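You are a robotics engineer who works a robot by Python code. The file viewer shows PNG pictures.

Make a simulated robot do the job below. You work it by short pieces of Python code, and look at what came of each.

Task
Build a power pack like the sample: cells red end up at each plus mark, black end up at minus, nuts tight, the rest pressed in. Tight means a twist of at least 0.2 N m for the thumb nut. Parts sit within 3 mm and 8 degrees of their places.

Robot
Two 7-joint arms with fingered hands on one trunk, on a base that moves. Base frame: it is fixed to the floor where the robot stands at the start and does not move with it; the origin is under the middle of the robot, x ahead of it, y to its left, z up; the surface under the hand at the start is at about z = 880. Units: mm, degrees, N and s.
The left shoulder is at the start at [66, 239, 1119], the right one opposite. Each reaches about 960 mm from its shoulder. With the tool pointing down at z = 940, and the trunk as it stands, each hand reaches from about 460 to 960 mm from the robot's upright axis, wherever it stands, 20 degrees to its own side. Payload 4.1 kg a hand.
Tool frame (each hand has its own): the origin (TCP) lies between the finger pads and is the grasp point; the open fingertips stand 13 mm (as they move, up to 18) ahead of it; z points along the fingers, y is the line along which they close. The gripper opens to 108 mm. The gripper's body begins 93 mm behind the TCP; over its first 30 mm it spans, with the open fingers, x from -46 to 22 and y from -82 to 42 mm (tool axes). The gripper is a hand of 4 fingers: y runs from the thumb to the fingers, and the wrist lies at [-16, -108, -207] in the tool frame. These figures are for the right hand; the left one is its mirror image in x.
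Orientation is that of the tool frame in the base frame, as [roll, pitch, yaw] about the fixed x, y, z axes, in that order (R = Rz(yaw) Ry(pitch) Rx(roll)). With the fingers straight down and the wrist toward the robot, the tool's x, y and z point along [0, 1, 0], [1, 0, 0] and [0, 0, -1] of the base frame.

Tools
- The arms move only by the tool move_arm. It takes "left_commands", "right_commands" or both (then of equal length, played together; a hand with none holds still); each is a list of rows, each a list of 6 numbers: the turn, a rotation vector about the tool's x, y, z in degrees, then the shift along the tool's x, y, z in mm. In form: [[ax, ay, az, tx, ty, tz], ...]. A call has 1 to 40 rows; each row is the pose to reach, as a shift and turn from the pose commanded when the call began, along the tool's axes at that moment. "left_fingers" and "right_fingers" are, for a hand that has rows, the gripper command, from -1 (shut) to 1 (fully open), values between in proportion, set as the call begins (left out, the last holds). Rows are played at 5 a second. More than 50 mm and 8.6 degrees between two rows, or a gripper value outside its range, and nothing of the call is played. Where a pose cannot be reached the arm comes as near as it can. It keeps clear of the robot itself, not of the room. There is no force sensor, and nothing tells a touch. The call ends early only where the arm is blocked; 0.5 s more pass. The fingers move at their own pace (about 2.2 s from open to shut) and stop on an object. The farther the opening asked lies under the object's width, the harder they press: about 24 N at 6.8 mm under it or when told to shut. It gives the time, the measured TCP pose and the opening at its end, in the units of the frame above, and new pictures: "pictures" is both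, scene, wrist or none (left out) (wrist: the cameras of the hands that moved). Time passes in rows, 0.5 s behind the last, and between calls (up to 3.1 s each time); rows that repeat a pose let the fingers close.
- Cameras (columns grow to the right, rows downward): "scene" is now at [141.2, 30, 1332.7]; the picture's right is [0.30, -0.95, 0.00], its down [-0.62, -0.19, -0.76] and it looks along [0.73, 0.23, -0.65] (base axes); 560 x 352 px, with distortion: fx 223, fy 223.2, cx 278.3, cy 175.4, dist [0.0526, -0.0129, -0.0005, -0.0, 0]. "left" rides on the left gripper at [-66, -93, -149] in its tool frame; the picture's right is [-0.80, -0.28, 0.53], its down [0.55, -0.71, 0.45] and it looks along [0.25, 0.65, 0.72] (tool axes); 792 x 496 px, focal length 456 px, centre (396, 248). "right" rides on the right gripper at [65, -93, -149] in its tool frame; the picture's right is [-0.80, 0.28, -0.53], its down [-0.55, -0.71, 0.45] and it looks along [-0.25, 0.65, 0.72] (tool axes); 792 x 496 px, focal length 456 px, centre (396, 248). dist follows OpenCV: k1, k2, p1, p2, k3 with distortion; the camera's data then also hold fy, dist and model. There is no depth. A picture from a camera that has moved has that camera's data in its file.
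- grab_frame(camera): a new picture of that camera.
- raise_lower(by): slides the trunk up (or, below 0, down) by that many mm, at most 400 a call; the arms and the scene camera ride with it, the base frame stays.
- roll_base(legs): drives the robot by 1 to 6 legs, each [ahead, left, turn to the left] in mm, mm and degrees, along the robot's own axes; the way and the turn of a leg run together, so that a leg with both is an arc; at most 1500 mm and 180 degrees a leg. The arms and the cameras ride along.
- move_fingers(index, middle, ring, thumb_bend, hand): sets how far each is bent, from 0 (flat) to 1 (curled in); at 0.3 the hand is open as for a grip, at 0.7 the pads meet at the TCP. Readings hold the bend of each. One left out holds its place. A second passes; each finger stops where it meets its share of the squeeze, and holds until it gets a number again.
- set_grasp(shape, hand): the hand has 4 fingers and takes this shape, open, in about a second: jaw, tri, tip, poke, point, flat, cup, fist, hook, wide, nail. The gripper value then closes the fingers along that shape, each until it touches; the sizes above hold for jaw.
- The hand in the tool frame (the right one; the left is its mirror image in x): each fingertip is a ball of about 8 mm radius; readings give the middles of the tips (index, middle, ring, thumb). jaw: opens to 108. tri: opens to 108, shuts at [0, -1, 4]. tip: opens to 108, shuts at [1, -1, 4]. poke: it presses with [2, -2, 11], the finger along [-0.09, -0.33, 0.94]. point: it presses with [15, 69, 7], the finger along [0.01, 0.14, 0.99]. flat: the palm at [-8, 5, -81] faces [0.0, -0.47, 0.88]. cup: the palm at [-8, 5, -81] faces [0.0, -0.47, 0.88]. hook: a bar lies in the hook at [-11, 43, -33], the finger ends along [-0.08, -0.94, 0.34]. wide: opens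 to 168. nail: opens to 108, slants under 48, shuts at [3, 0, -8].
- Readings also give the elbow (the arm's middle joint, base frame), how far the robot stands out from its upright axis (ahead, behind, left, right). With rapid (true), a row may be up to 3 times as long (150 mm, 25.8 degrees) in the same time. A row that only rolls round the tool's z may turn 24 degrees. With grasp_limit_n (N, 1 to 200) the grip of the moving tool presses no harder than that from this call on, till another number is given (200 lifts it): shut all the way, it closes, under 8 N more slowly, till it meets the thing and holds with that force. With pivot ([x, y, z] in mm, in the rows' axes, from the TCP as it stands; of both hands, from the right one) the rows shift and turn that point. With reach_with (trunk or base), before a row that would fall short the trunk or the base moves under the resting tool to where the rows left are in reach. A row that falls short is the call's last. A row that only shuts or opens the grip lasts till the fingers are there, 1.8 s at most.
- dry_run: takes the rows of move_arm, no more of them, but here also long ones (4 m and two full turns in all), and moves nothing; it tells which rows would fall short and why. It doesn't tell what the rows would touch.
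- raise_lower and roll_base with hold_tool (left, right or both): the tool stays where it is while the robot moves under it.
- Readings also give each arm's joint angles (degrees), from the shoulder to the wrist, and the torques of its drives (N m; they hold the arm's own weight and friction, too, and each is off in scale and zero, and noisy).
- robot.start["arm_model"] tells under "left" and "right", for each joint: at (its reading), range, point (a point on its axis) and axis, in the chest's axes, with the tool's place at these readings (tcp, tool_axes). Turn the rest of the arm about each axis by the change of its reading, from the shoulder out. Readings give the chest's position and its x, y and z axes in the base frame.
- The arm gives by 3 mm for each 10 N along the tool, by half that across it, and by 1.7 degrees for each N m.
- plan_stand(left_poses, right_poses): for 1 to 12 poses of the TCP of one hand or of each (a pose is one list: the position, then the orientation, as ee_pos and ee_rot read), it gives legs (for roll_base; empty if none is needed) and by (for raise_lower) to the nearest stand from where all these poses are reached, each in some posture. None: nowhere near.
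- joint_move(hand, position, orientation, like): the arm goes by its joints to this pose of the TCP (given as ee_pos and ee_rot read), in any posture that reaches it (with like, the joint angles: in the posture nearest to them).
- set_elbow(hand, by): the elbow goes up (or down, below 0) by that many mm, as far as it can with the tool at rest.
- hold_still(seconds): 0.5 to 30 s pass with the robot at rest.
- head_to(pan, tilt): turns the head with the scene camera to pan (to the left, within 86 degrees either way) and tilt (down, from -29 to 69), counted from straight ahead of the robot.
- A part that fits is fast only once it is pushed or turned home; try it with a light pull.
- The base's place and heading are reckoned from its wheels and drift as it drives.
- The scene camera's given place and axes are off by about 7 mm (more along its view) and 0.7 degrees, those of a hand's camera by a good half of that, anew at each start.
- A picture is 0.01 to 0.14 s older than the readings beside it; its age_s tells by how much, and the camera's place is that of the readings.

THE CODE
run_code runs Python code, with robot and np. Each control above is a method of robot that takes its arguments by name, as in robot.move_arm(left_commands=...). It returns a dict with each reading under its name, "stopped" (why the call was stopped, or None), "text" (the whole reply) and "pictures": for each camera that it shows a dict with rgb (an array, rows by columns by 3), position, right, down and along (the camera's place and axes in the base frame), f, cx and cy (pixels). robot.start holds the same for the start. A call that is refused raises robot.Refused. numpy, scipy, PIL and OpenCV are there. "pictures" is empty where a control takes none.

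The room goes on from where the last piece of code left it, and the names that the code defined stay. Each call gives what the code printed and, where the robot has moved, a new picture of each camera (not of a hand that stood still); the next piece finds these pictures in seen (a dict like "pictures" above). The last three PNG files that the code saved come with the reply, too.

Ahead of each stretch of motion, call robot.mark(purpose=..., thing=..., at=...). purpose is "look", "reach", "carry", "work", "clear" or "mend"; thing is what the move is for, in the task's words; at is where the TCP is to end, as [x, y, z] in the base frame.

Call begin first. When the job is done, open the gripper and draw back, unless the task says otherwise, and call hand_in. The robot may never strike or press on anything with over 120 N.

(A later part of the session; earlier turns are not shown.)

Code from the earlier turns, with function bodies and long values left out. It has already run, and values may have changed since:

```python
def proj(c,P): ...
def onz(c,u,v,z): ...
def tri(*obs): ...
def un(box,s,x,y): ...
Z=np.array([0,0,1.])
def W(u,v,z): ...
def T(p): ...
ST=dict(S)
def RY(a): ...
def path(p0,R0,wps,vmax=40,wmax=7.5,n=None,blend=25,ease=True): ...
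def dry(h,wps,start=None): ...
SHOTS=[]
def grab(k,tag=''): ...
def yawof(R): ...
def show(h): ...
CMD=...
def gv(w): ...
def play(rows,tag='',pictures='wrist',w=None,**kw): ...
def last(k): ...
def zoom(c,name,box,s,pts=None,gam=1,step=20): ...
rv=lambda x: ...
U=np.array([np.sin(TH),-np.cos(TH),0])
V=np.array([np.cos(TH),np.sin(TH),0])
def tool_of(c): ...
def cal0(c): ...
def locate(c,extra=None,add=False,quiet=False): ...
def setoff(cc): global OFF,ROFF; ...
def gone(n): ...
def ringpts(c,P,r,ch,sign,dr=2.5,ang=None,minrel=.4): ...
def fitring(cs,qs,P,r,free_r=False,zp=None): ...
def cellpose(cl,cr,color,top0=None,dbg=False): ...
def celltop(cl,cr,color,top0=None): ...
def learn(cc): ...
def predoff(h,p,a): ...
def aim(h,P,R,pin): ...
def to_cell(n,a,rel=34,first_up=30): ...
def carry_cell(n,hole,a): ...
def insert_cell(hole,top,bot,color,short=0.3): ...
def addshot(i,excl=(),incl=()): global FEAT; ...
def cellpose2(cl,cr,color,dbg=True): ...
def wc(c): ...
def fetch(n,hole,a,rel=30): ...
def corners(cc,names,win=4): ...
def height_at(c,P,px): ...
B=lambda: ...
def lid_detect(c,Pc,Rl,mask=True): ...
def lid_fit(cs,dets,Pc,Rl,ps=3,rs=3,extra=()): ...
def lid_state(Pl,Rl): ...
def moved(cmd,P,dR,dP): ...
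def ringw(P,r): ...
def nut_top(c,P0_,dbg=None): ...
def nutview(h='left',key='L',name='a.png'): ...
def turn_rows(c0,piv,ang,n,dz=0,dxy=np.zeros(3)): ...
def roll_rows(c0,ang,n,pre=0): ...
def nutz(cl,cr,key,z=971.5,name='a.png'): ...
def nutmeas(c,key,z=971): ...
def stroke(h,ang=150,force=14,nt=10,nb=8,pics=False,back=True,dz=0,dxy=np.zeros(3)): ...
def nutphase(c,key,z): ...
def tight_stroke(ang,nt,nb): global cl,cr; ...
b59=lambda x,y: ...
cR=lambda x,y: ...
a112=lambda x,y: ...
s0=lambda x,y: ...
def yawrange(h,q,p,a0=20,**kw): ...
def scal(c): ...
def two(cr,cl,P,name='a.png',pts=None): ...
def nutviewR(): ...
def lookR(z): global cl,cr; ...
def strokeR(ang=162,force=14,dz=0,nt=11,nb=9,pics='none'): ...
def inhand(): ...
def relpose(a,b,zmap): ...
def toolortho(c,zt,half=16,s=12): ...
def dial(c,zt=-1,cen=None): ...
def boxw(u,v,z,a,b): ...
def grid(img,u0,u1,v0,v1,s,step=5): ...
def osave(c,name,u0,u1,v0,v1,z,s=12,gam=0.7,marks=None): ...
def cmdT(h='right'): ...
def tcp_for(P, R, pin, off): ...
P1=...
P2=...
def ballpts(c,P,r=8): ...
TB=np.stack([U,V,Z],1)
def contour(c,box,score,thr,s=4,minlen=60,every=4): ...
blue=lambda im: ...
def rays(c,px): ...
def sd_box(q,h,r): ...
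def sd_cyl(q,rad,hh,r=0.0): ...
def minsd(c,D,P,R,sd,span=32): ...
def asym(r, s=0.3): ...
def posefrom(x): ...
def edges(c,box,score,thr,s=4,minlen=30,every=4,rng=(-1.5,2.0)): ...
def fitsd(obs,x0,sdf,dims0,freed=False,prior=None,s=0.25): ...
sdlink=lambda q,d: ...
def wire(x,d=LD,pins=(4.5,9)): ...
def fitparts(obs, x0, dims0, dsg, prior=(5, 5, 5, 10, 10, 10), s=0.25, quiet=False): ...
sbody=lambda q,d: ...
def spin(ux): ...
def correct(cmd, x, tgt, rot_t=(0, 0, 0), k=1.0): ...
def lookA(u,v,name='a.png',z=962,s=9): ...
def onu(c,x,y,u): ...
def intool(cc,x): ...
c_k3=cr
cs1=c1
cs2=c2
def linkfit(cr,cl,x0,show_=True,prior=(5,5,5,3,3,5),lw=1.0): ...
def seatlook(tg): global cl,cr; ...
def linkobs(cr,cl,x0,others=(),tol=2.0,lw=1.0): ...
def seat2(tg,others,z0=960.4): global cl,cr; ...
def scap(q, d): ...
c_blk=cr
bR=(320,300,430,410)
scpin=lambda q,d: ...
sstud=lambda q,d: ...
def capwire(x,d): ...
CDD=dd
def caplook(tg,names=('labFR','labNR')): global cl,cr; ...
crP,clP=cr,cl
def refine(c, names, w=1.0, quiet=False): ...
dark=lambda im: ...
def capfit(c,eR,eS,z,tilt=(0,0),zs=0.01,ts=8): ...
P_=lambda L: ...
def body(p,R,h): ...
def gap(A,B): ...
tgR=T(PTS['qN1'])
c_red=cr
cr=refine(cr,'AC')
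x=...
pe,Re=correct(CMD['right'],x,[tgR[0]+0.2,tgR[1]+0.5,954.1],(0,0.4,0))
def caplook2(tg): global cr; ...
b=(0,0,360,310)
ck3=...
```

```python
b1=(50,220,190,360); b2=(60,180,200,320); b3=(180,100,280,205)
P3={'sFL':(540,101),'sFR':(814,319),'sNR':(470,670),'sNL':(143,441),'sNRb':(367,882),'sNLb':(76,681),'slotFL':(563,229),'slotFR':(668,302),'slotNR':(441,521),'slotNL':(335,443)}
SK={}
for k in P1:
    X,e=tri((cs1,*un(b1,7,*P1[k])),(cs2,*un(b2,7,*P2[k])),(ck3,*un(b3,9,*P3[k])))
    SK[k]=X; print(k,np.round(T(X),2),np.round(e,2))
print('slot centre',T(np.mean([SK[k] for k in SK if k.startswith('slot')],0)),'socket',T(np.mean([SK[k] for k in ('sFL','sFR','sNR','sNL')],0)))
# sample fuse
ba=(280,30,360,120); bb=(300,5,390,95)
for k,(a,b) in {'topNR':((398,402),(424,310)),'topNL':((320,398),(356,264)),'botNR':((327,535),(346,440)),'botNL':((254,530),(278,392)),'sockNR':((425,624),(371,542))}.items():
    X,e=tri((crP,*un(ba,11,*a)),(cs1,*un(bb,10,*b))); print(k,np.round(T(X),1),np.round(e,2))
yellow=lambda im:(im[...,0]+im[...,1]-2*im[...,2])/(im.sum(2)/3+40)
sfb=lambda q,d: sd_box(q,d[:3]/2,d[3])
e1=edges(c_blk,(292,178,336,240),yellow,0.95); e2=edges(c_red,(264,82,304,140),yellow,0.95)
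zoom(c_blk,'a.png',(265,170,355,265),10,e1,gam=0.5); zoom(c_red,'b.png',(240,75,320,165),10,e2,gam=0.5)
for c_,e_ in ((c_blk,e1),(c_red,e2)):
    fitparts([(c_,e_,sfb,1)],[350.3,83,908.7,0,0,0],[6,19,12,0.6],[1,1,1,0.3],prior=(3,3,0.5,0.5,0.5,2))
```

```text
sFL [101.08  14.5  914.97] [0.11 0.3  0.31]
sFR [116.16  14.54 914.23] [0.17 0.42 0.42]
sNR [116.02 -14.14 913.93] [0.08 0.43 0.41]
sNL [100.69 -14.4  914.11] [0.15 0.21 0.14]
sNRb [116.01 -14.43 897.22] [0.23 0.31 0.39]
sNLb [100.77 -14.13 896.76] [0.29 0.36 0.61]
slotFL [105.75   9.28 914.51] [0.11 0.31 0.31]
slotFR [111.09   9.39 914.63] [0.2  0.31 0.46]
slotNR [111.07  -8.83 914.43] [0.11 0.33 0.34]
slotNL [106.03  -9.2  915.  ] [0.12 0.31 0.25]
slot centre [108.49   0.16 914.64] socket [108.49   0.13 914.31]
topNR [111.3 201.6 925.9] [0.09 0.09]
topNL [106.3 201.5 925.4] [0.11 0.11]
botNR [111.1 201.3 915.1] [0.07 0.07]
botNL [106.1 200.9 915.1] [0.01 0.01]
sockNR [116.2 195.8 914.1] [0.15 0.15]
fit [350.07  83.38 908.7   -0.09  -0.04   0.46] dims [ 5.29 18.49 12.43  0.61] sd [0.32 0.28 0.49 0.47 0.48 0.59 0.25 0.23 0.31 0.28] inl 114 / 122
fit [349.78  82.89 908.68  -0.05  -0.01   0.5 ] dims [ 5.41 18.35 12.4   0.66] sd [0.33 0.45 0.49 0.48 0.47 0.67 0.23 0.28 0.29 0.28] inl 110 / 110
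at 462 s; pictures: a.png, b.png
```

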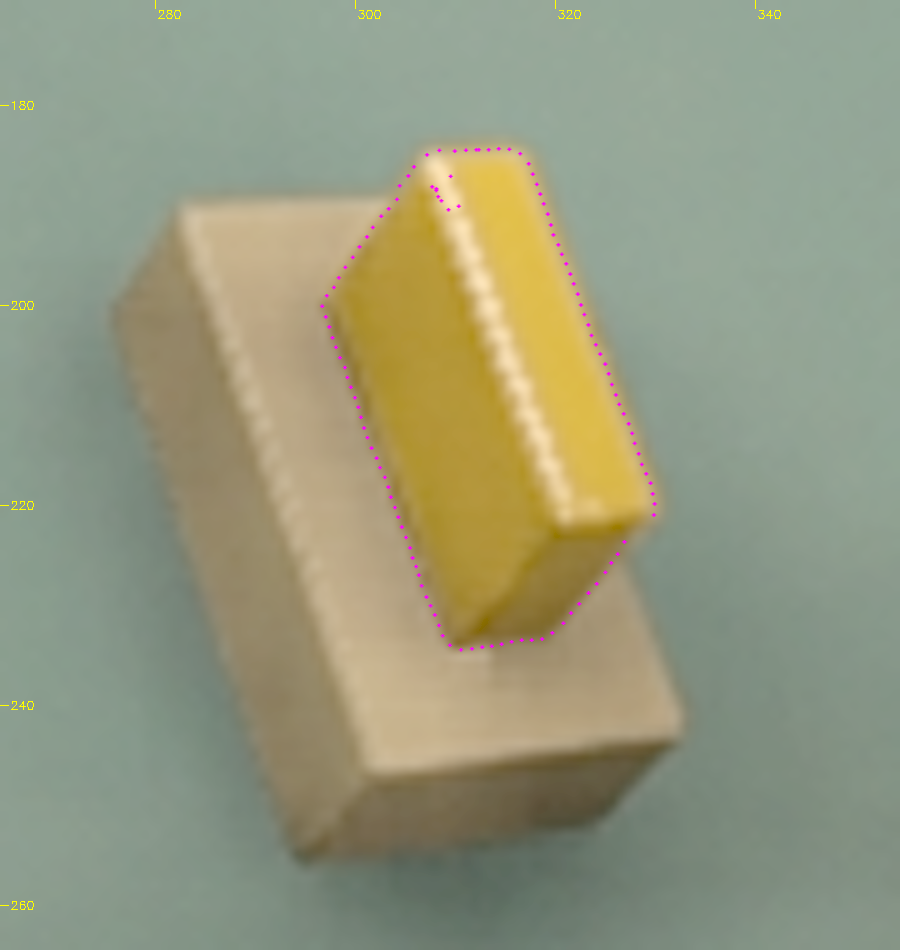

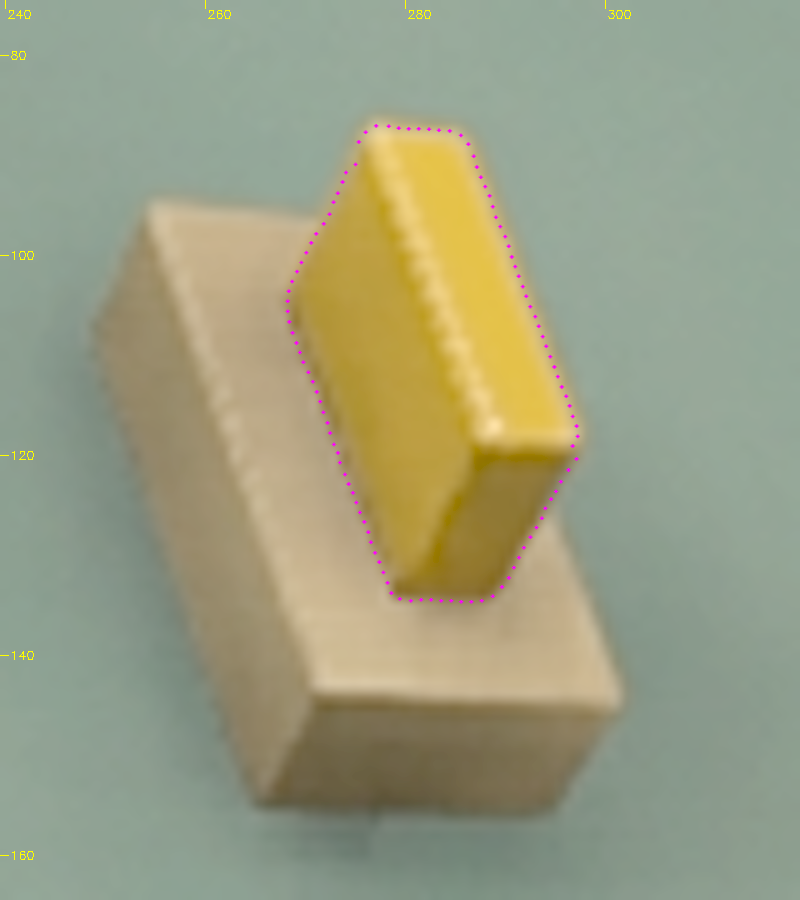

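```python
PINF=np.array([0.5,-1.4,3.7])
RF=rv(15*V)@RY(0)
print(np.round(TB.T@RF,2))
pgF=tcp_for((350.2,80.5,912.5),RF,PINF,(0.2,-0.5,-0.3))
psF=tcp_for((108.5,0.15,924.1),RF,PINF,(0.7,-0.6,0.5))
print(T(pgF),T(psF))
print(dry('right',[(W(-50,-12,1003),RY(-45)),(pgF+Z*60,RF),(pgF,RF),(pgF+Z*50,RF),(psF+Z*40+U*30,RF),(psF-Z*7,RF)]))
# clearance of knuckles from lid end / nut at the seated pose
for nm,q,r_ in [('iDIP',(4,20,-12),11),('iPIP',(8,29,-38),12),('tIP',(1,-27,-19),12),('tMP',(4,-41,-55),14),('idx mid',(6,25,-25),9)]:
    X=T(psF+RF@np.array(q,float)); 
    lid=sd_box(X-np.array([0.5,0,949.9]),(95,26.5,4),0.1); nut=sd_cyl(X-np.array([83.3,0.2,961]),14.5,7)
    print(nm,np.round(X,0),round(float(lid-r_),1),round(float(nut-r_),1))
```

```text
[[-0.97  0.   -0.26]
 [ 0.    1.    0.  ]
 [ 0.26  0.   -0.97]]
[351.44  82.4  916.24] [109.24   2.15 927.04]
every row is in reach
right fingertips at the last pose, as now bent (base frame): [[617.0, 14.0, 919.0], [613.0, -17.0, 982.0], [617.0, -36.0, 984.0], [593.0, 4.0, 920.0]]
iDIP [108.  22. 940.] 3.4 12.7
iPIP [111.  31. 966.] 8.4 15.3
tIP [113. -25. 946.] 5.7 13.9
tMP [120. -39. 981.] 24.5 27.0
idx mid [110.  27. 953.] 5.4 14.4
at 462 s; pictures: scene
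```

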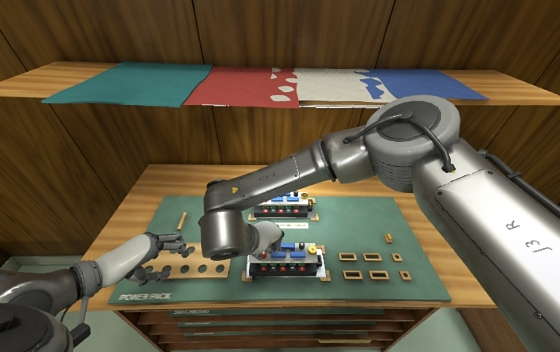

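```python
print(SHOTS[200].keys())
idx=[i for i,s_ in enumerate(SHOTS) if s_.get('tag')=='hover C']; print(idx)
a=locate(SHOTS[idx[0]],quiet=True); b_=locate(SHOTS[idx[0]+1],quiet=True)
zoom(a,'a.png',(360,200,480,340),7,gam=0.45); zoom(b_,'b.png',(490,60,610,180),8,gam=0.5)
print(T(onz(cs2,*un((20,20,300,200),4,598,256),953.9)), T(onz(ck3,*un((0,0,360,310),3,535,240),953.9)), T(onz(ck3,*un((0,0,360,310),3,825,46),953.9)))
```

```text
dict_keys(['position', 'right', 'down', 'along', 'f', 'cx', 'cy', 'age_s', 'rgb', 'cam', 'tag', 'st', 'id'])
[201]
[ 95.5   26.84 953.9 ] [ 95.48 -28.72 953.9 ] [ 96.02  26.54 953.9 ]
at 462 s; pictures: a.png, b.png
```

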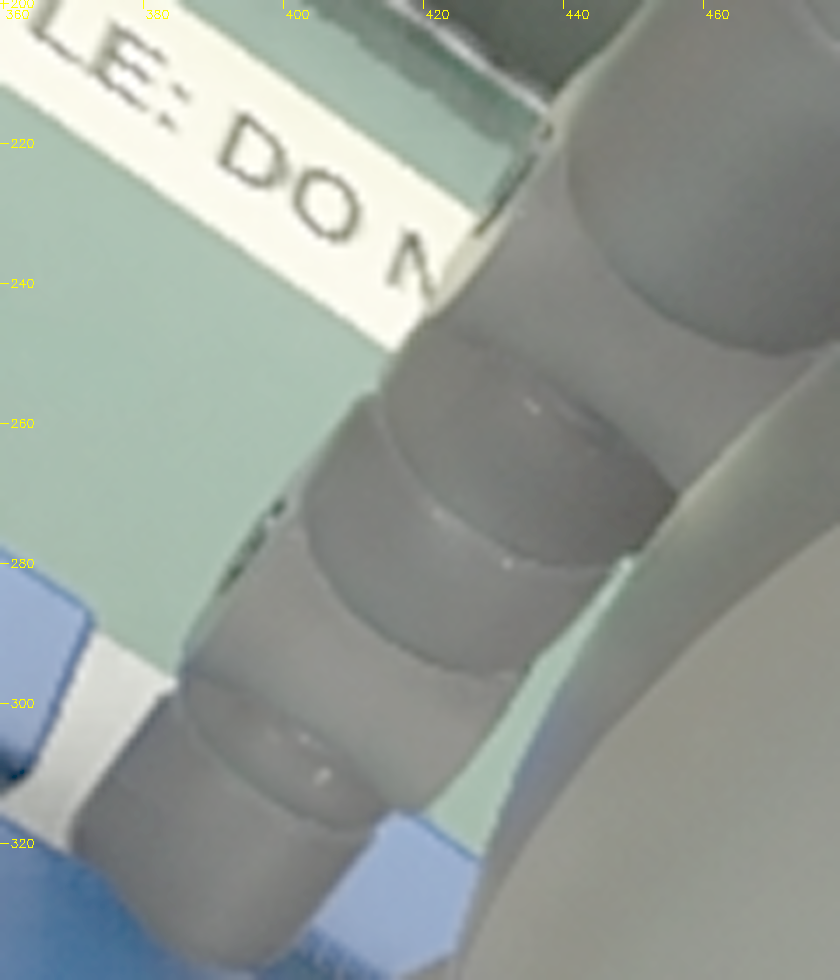

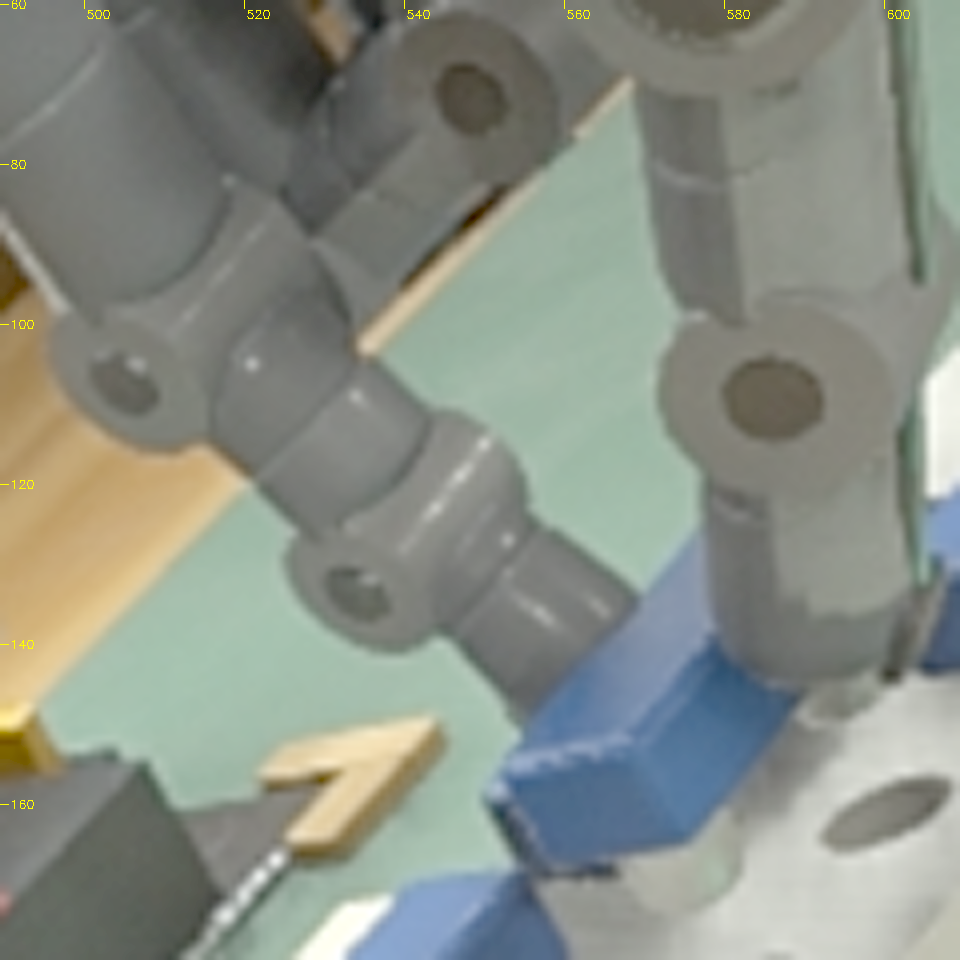

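```python
tp,tR=tool_of(a)[:2]; KN={}
for k,(pa,pb) in {'iDIP':((253,545),(358,594)),'iPIP':((515,177),(125,384))}.items():
    X,e=tri((a,*un((360,200,480,340),7,*pa)),(b_,*un((490,60,610,180),8,*pb)))
    KN[k]=(X-tp)@tR; print(k,np.round(KN[k],1),np.round(e,2))
KN['tIP']=np.array([9.9,-27,-19.3])
for lean in (15,20,25):
    Rq=rv(lean*V)@RY(0); out=[]
    for k,q in KN.items():
        # disc rim: 8.5 mm round the disc centre in the tool's y-z plane
        us=[T(W(108.5,0,924)+Rq@(q+np.array([0,8.5*np.cos(t),8.5*np.sin(t)])-PINF))[0] for t in np.linspace(0,6.28,24)]
        X=T(W(108.5,0,924)+Rq@(q-PINF)); out.append((k,round(min(us)-95.6,1),np.round(X[1:],0).tolist()))
    print(lean,out)
```

```text
iDIP [  9.8  20.1 -10.8] [0.18 0.18]
iPIP [ 13.3  28.8 -36.8] [0.16 0.16]
15 [('iDIP', np.float64(5.5), [21.0, 940.0]), ('iPIP', np.float64(8.8), [30.0, 966.0]), ('tIP', np.float64(7.6), [-26.0, 949.0])]
20 [('iDIP', np.float64(6.2), [21.0, 941.0]), ('iPIP', np.float64(11.8), [30.0, 966.0]), ('tIP', np.float64(9.0), [-26.0, 949.0])]
25 [('iDIP', np.float64(7.0), [21.0, 941.0]), ('iPIP', np.float64(14.8), [30.0, 966.0]), ('tIP', np.float64(10.5), [-26.0, 949.0])]
at 462 s; pictures: none, as the robot has not moved
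```

```python
p,R=CMD['right']; sh=R@np.array([0,-1.6,0])
robot.mark(purpose='clear',thing='red cap',at=[float(a) for a in p+Z*14])
r=play({'right':[(p+sh*0.6,R),(p+sh,R)]},'rel R',w={'right':20})
caplook2(tgR)
```

```text
right n=2 t=462.8 cmd [-54.85 -13.96 972.41] yaw -45.0 err [0.82 0.88 0.59] [ 0.06  0.23 -0.08] w=20.3 tips [1.5, 17.1, 4.2] [-0.5, -16.8, 2.5] q [104, -1, -99, 89, -107, 88, -39]
["right joints allow a turn about the tool's z of: [240.0, -170.0]"]
labFR [405.36 139.39] [-0.43  0.09]
labNR [416.76 164.18] [-0.4   0.33]
labFL [186.19 126.99] [-0.33  0.43]
labNL [195.94 161.97] [-0.19 -0.49]
loc right#229 n=7/7 rms 0.21 tool [-53.67 -14.94 972.76] yaw -45.06 sd [0.39 0.33 0.55] tool-cmd [ 1.18 -0.98  0.34] [-0.03  0.13 -0.06] ['sp1', 'sp3', 'sp5', 'labFR', 'labNR', 'labFL', 'labNL'] []
[19.07, 8.57, 8.73, -0.06, 0.73, 0.56, 0.14]
shift [-0.53 -0.1  -0.03] tool [-54.2  -15.04 972.73]
at 463 s; pictures: scene, right, a.png, b.png
```

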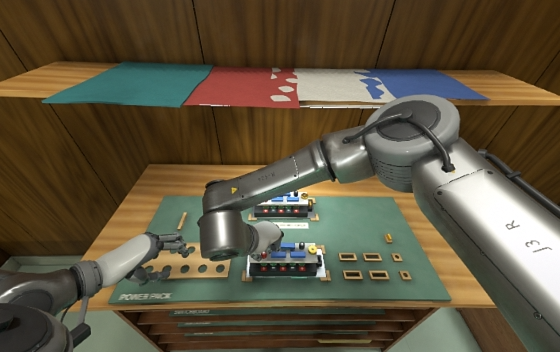

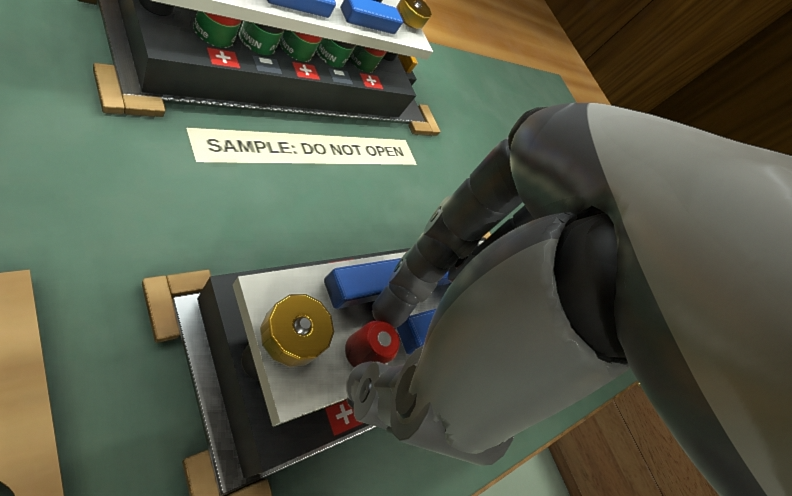

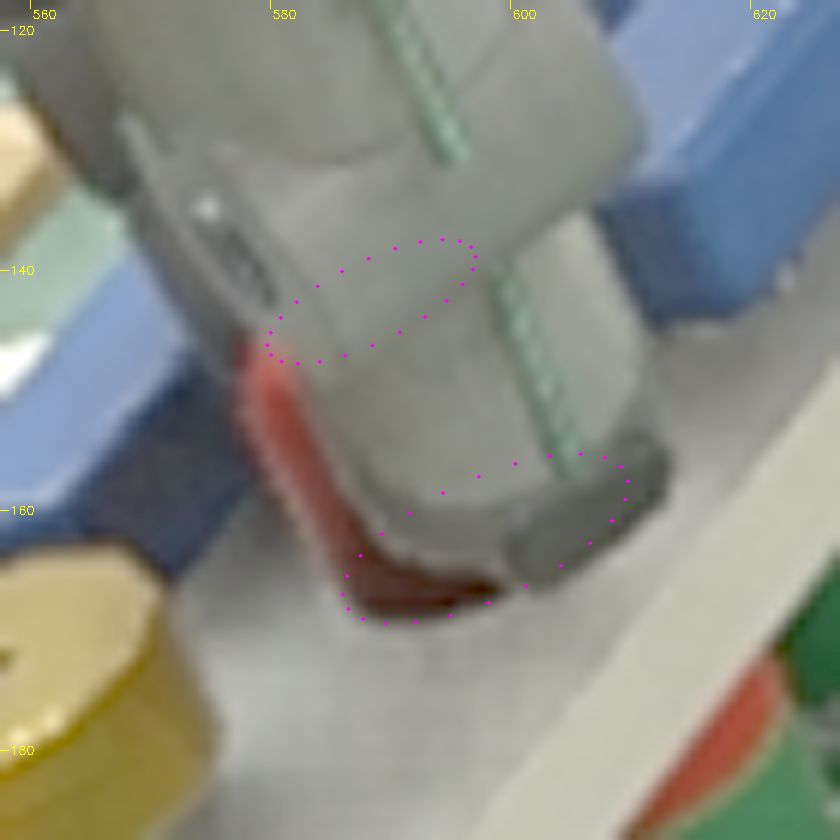

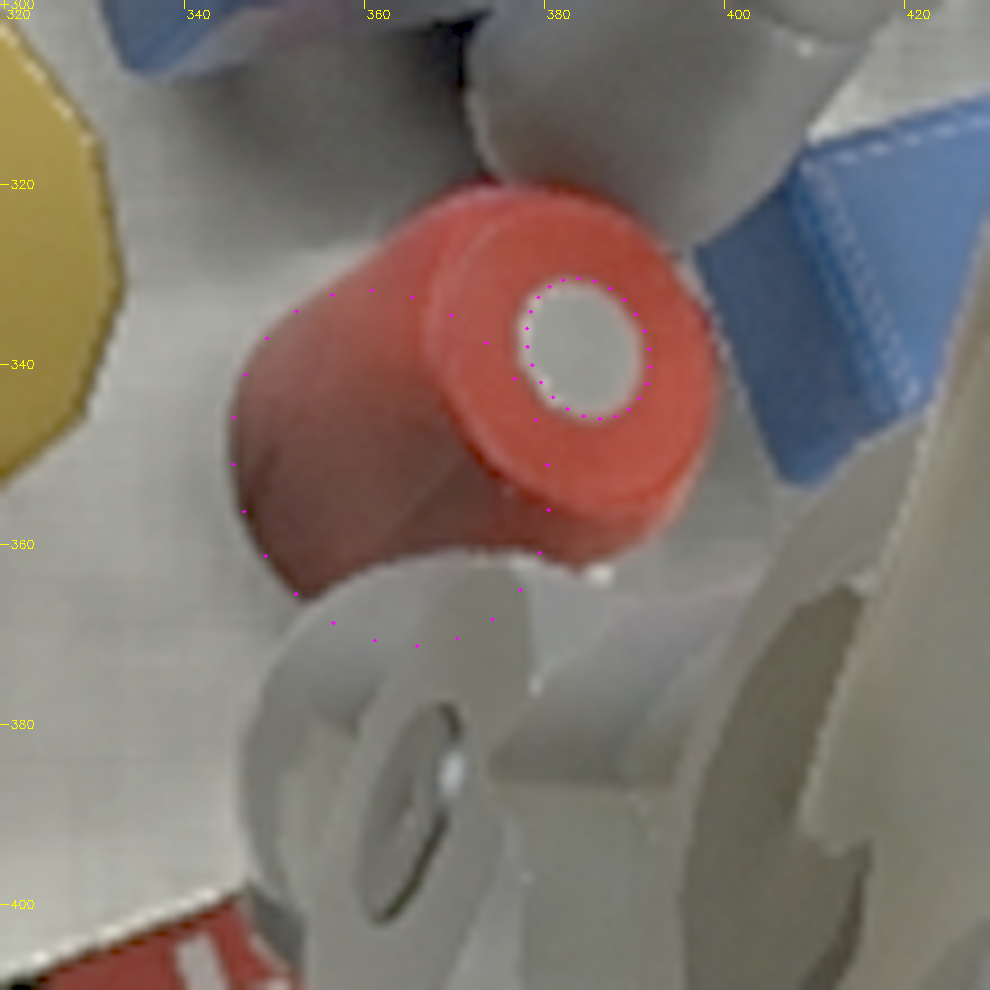

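```python
p,R=CMD['right']; sh=R@np.array([0,0.6,0])
r=play({'right':[(p+sh+Z*3,R),(p+sh+Z*13,R)]},'up R',pictures='none')
robot.mark(purpose='reach',thing='fuse',at=[float(a) for a in pgF])
p,R=CMD['right']
rows=path(p,R,[(W(-42,-10,1003),RY(-43)),(W(320,74,1003),RF),(pgF+Z*45,RF),(pgF+Z*17,RF)],vmax=44,blend=25)+[(pgF+Z*7,RF),(pgF+Z*0.5,RF)]
r=play({'right':rows},'at fuse',w={'right':33})
show('right')
c=last('right'); cl=locate(grab('left','obs'),quiet=True); cr=cal0(c)
zoom(cr,'a.png',(300,260,460,420),6,gam=0.5)
zoom(cl,'b.png',(660,0,750,50),11,gam=0.5)
```

```text
right n=2 t=463.7 cmd [-54.42 -13.53 985.42] yaw -45.0 err [-0.71  0.61  0.48] [ 0.06  0.23 -0.08] w=22.1 tips [2.0, 17.7, 4.4] [-0.1, -18.4, 3.6] q [105, 0, -98, 90, -106, 89, -40]
["right joints allow a turn about the tool's z of: [240.0, -150.0]"]
right n=15 t=467.3 cmd [351.44  82.4  916.74] yaw -0.0 err [ 1.26 -0.3   0.66] [ 0.19  0.1  -0.13] w=35.6 tips [-0.5, 25.4, 4.5] [-2.4, -25.0, 2.9] q [96, 48, -134, 84, -122, -2, -97]
["right joints allow a turn about the tool's z of: [180.0, -120.0]"]
right t 467.3 uvz [352.7  82.1 917.4] yaw -0.13 zaxis [-14.93   0.22] w 35.6 tips [[-0.5, 25.4, 4.5], [-9.9, -3.5, -51.3], [-27.3, -7.0, -59.8], [-2.4, -25.0, 2.9]] q [96.0, 48.3, -134.2, 84.5, -121.6, -2.3, -96.8] chest [103.4, 1.9, 1308.6]
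at 467 s; pictures: scene, right, a.png, b.png
```

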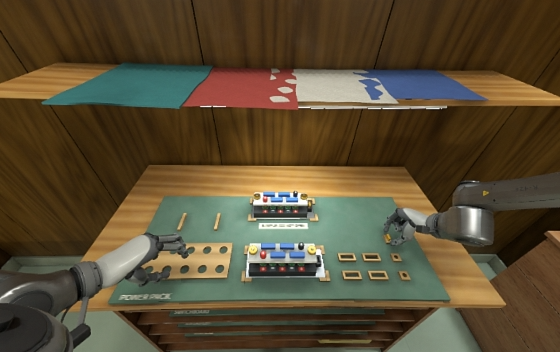

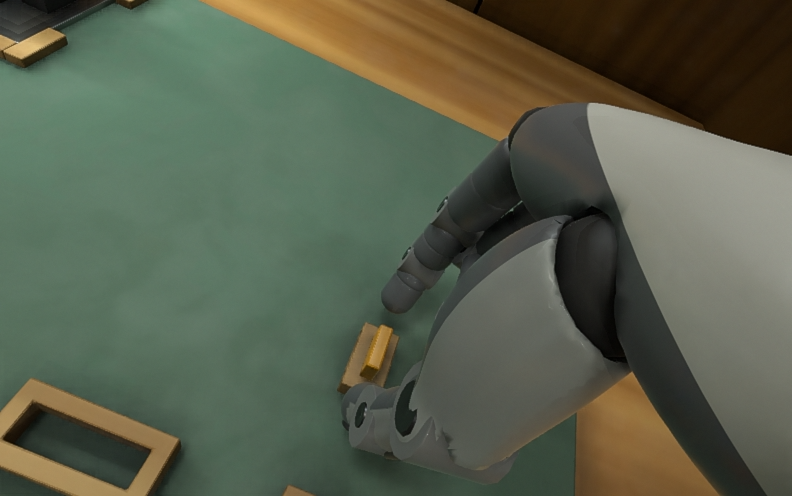

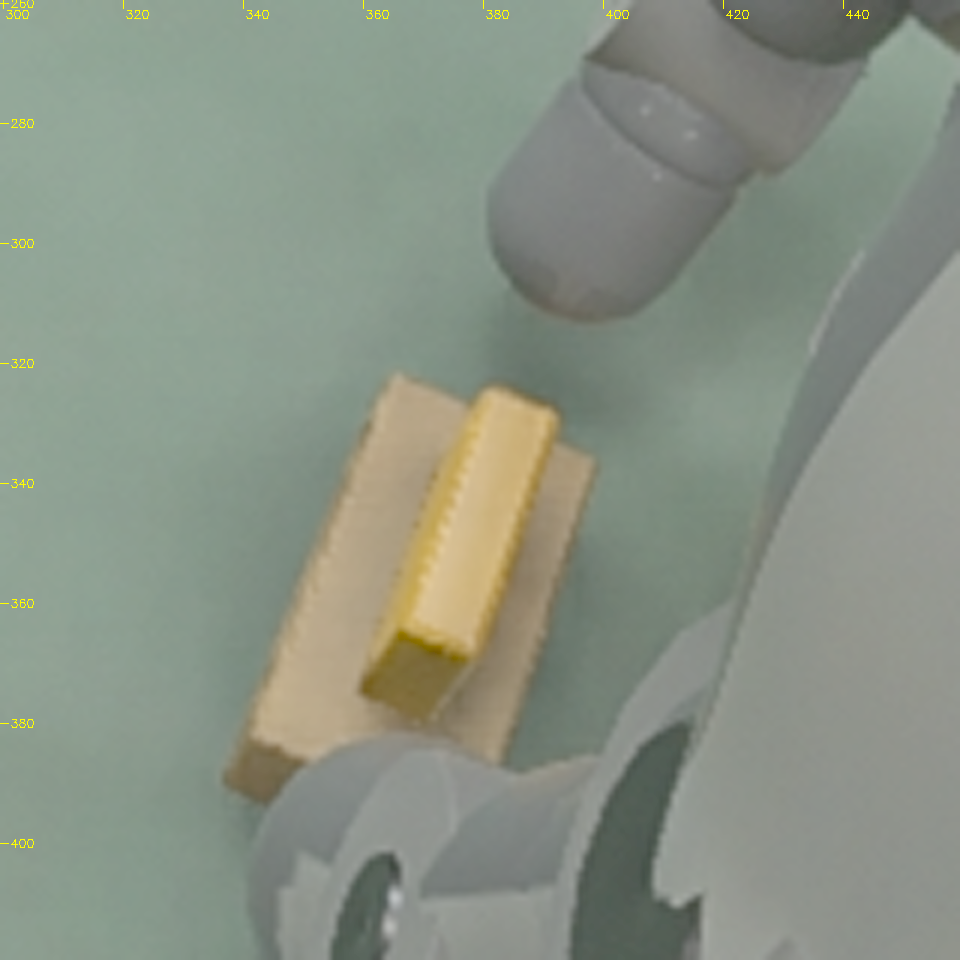

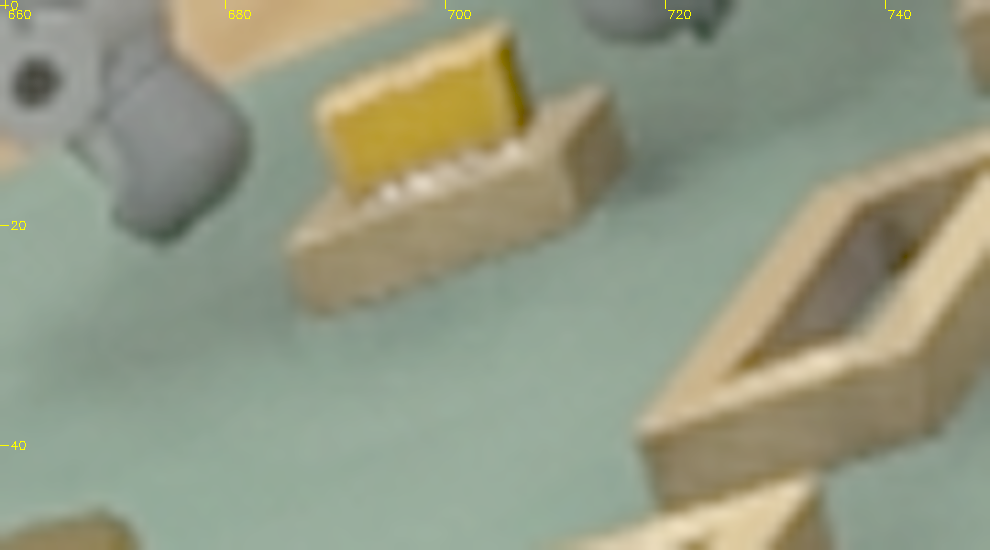

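```python
FD=np.array([5.3,18.4,12.2,0.6])
e=edges(cr,(352,316,400,386),yellow,0.85)
bF=(300,260,460,420)
e=np.array([un(bF,6,*a) for a in [(488,386),(520,393),(553,408),(557,425),(535,490),(508,565),(478,650),(455,685),(428,717),(395,709),(362,693),(368,665),(395,595),(425,520),(455,450),(478,400)]])
x,dd,r=fitparts([(cr,e,sfb,2)],[350.2,82,908.7,0,0,0],FD,[0.2,0.3,0.3,0.2],prior=(4,4,0.5,1,1,2))
print(np.round(r,2))
tp,tR=tool_of(cr)[:2]; pin=tp+tR@PINF
print('tool',T(tp),'pinch',T(pin),'fuse',x[:3])
tb=[tp+tR@np.array(ST['right_fingertips'][i]) for i in (0,3)]
dv=np.array([350.2,80.5,908.7])-x[:3]; dv[2]=0
def fwire(x,d=FD): return wire(x,d,None)
zoom(cl,'b.png',(660,0,750,50),11,proj(cl,np.vstack([ballpts(cl,t+TB@dv) for t in tb]+[fwire([350.2,80.5,908.7,0,0,0])])),gam=0.5)
zoom(cr,'a.png',bF,6,proj(cr,np.vstack([ballpts(cr,t) for t in tb]+[fwire(x)])),gam=0.5)
osave(cr,'c.png',240,370,0,110,902.7,7,gam=0.5);
```

```text
fit [351.61  82.57 908.78  -0.11  -0.91  -0.06] dims [ 5.25 18.59 12.28  0.56] sd [0.08 0.28 0.49 0.99 0.7  0.55 0.12 0.22 0.28 0.17] inl 16 / 16
[ 0.03  0.04 -0.   -0.01  0.03 -0.02 -0.03  0.02 -0.18  0.09  0.03 -0.02 -0.06 -0.17 -0.23  0.13]
tool [352.9   83.   917.84] pinch [351.46  81.62 914.39] fuse [351.61  82.57 908.78]
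at 467 s; pictures: b.png, a.png, c.png
```

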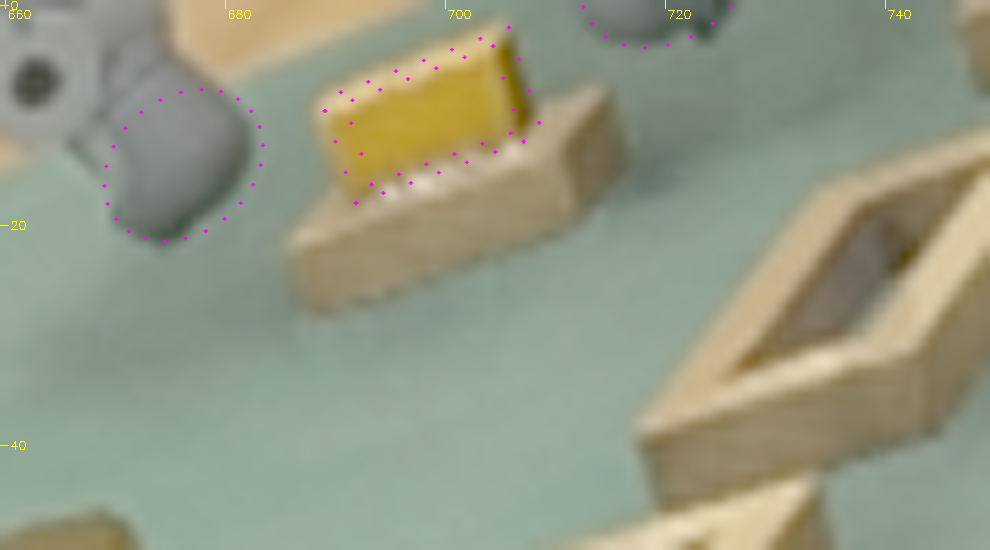

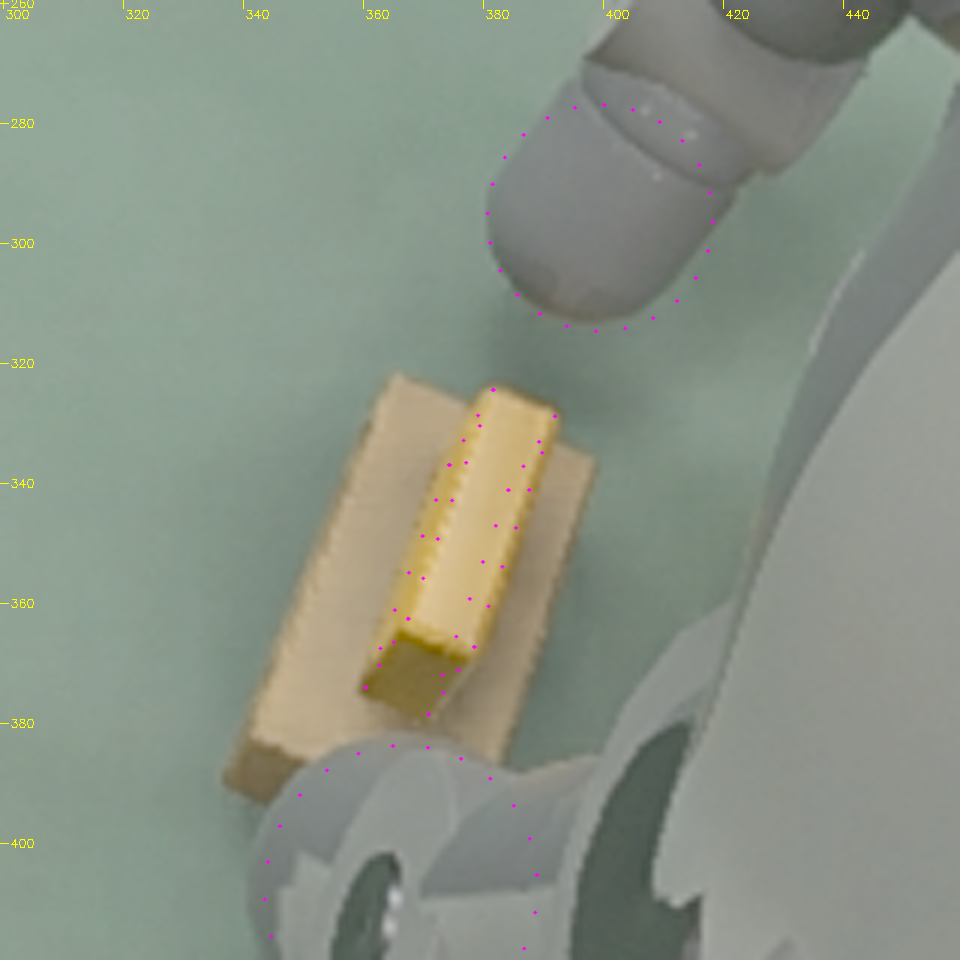

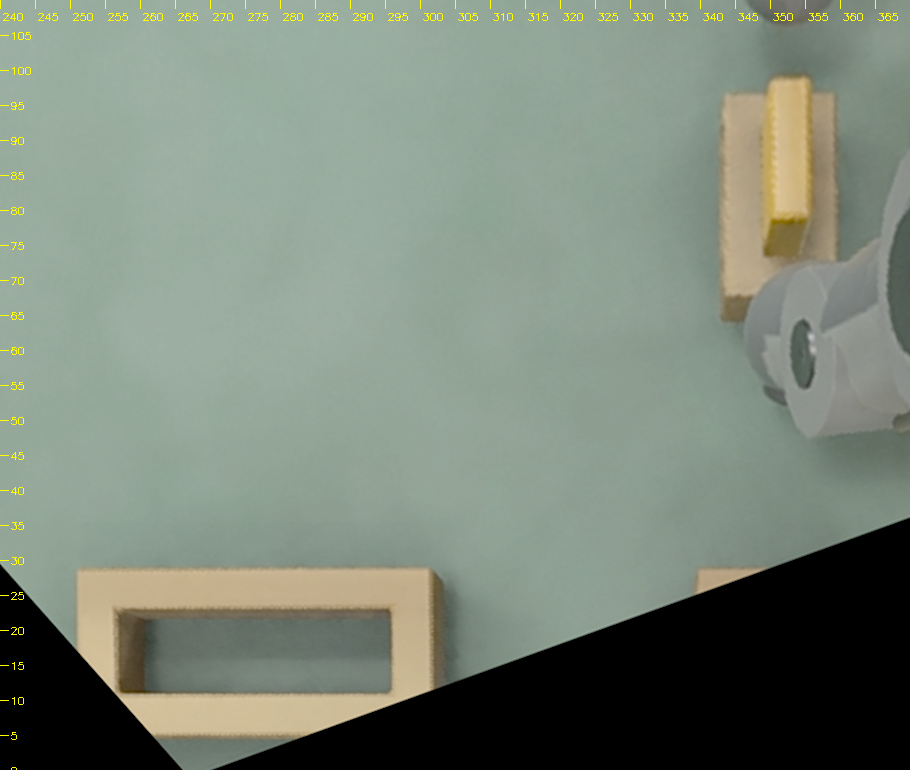

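```python
p,R=CMD['right']
dR=rv(-2.0*Z); pin=p+R@PINF
p2=pin+dR@(p-pin)+0.15*U+0.9*V-1.9*Z; R2=dR@R
r=play({'right':[(p2,R2)]*5},'grip fuse',w={'right':0},grasp_limit_n=20)
show('right')
cr=cal0(last('right')); cl=locate(grab('left','obs'),quiet=True)
zoom(cr,'a.png',bF,6,gam=0.5); zoom(cl,'b.png',(660,0,750,50),11,gam=0.5)
```

```text
right n=5 t=468.8 cmd [351.64  83.25 914.84] yaw -2.0 err [1.08 0.52 1.66] [ 0.09 -0.1  -0.11] w=14.8 tips [0.9, 12.9, 4.1] [0.5, -16.1, 2.4] q [94, 50, -131, 85, -121, 1, -98]
["right joints allow a turn about the tool's z of: [180.0, -120.0]"]
right t 468.8 uvz [352.72  83.77 916.5 ] yaw -2.11 zaxis [-14.72   0.63] w 14.8 tips [[0.9, 12.9, 4.1], [-10.3, -3.8, -54.2], [-26.6, -7.3, -62.4], [0.5, -16.1, 2.4]] q [94.5, 49.7, -131.3, 85.1, -121.1, 0.8, -97.8] chest [103.6, 1.9, 1308.6]
at 469 s; pictures: scene, right, a.png, b.png
```

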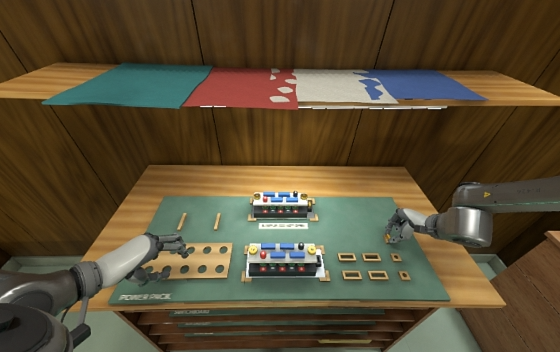

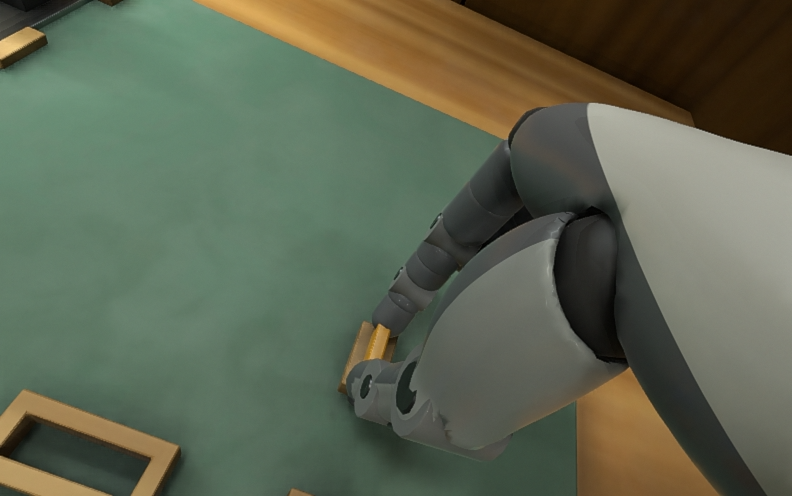

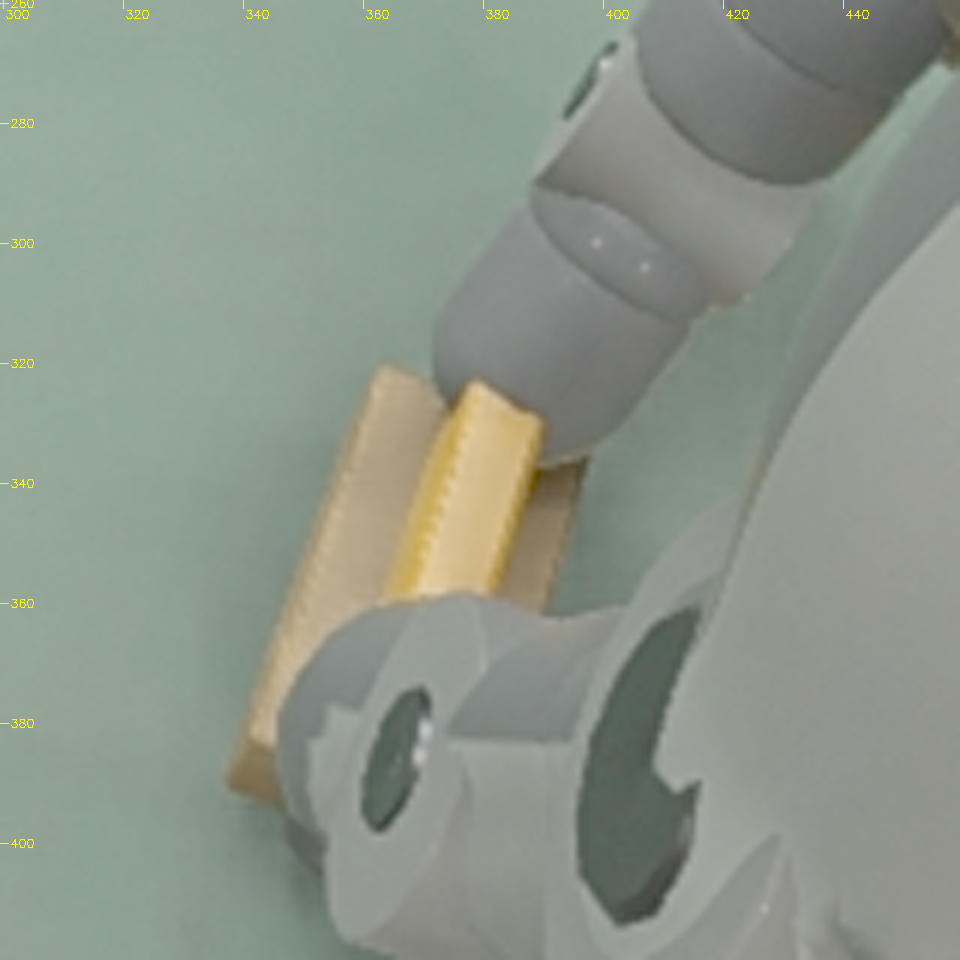

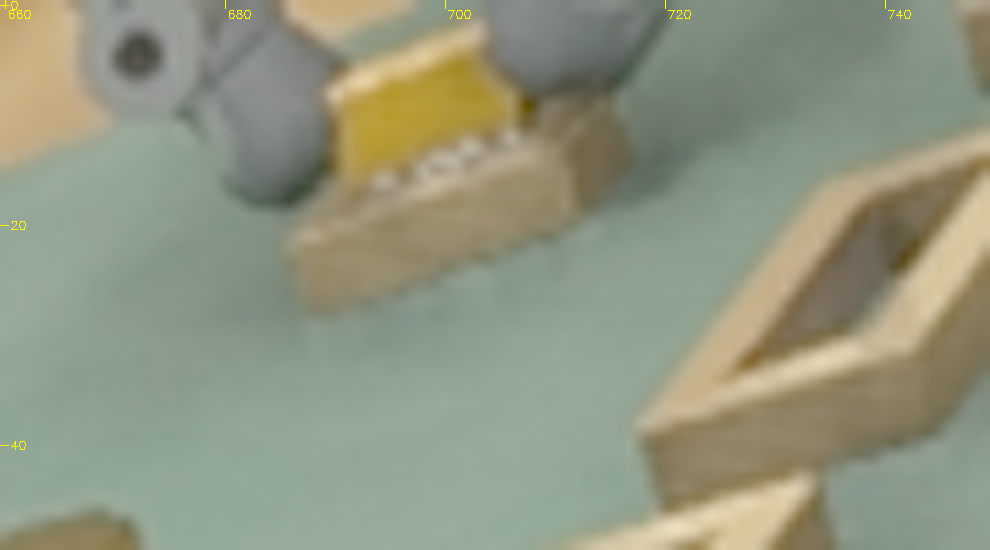

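```python
p,R=CMD['right']
ph=tcp_for((108.7,0.15,924.1+14),R,PINF,(0.9,-0.6,0.9)); print(T(ph))
robot.mark(purpose='carry',thing='fuse',at=[float(x) for x in ph-Z*14])
rows=[(p+Z*d,R) for d in (3,9,18)]
rows+=path(p+Z*18,R,[(p+Z*40-U*20-V*6,R),(ph+U*22+Z*14,R),(ph+U*3+Z*4,R)],vmax=42,blend=20)+[(ph,R)]
r=play({'right':rows},'hover F')
try: cr=locate(last('right'))
except Exception as e: cr=cal0(last('right')); print('noloc')
cl=locate(grab('left','obs'),quiet=True)
show('right')
zoom(cr,'a.png',(310,280,450,420),7,gam=0.45)
pc=proj(cl,[W(108.5,0,932)])[0].astype(int); print(pc)
zoom(cl,'b.png',(pc[0]-50,max(pc[1]-50,0),pc[0]+50,pc[1]+40),9,gam=0.5)
```

```text
[109.29   2.1  940.64]
right n=12 t=471.7 cmd [109.29   2.1  940.64] yaw -2.0 err [1.06 1.43 2.06] [ 0.09 -0.1  -0.11] w=13.3 tips [1.8, 13.4, 4.3] [-0.6, -14.9, 2.3] q [82, 42, -95, 116, -144, 53, -77]
["right joints allow a turn about the tool's z of: [350.0, -160.0]"]
loc right#235 n=6/6 rms 0.13 tool [110.67   1.8  942.47] yaw -2.20 sd [0.08 0.14 0.37] tool-cmd [ 1.39 -0.3   1.83] [ 0.01 -0.01 -0.2 ] ['pN3', 'pN5', 'sp1', 'sp3', 'sp5', 'mN4'] []
right t 471.7 uvz [110.35   3.53 942.7 ] yaw -2.11 zaxis [-14.72   0.63] w 13.3 tips [[1.8, 13.4, 4.3], [-8.6, -2.7, -62.7], [-26.7, -4.7, -70.9], [-0.6, -14.9, 2.3]] q [81.5, 42.4, -95.3, 116.2, -144.0, 52.6, -77.1] chest [104.6, 3.2, 1303.4]
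[681  76]
at 472 s; pictures: scene, right, a.png, b.png
```

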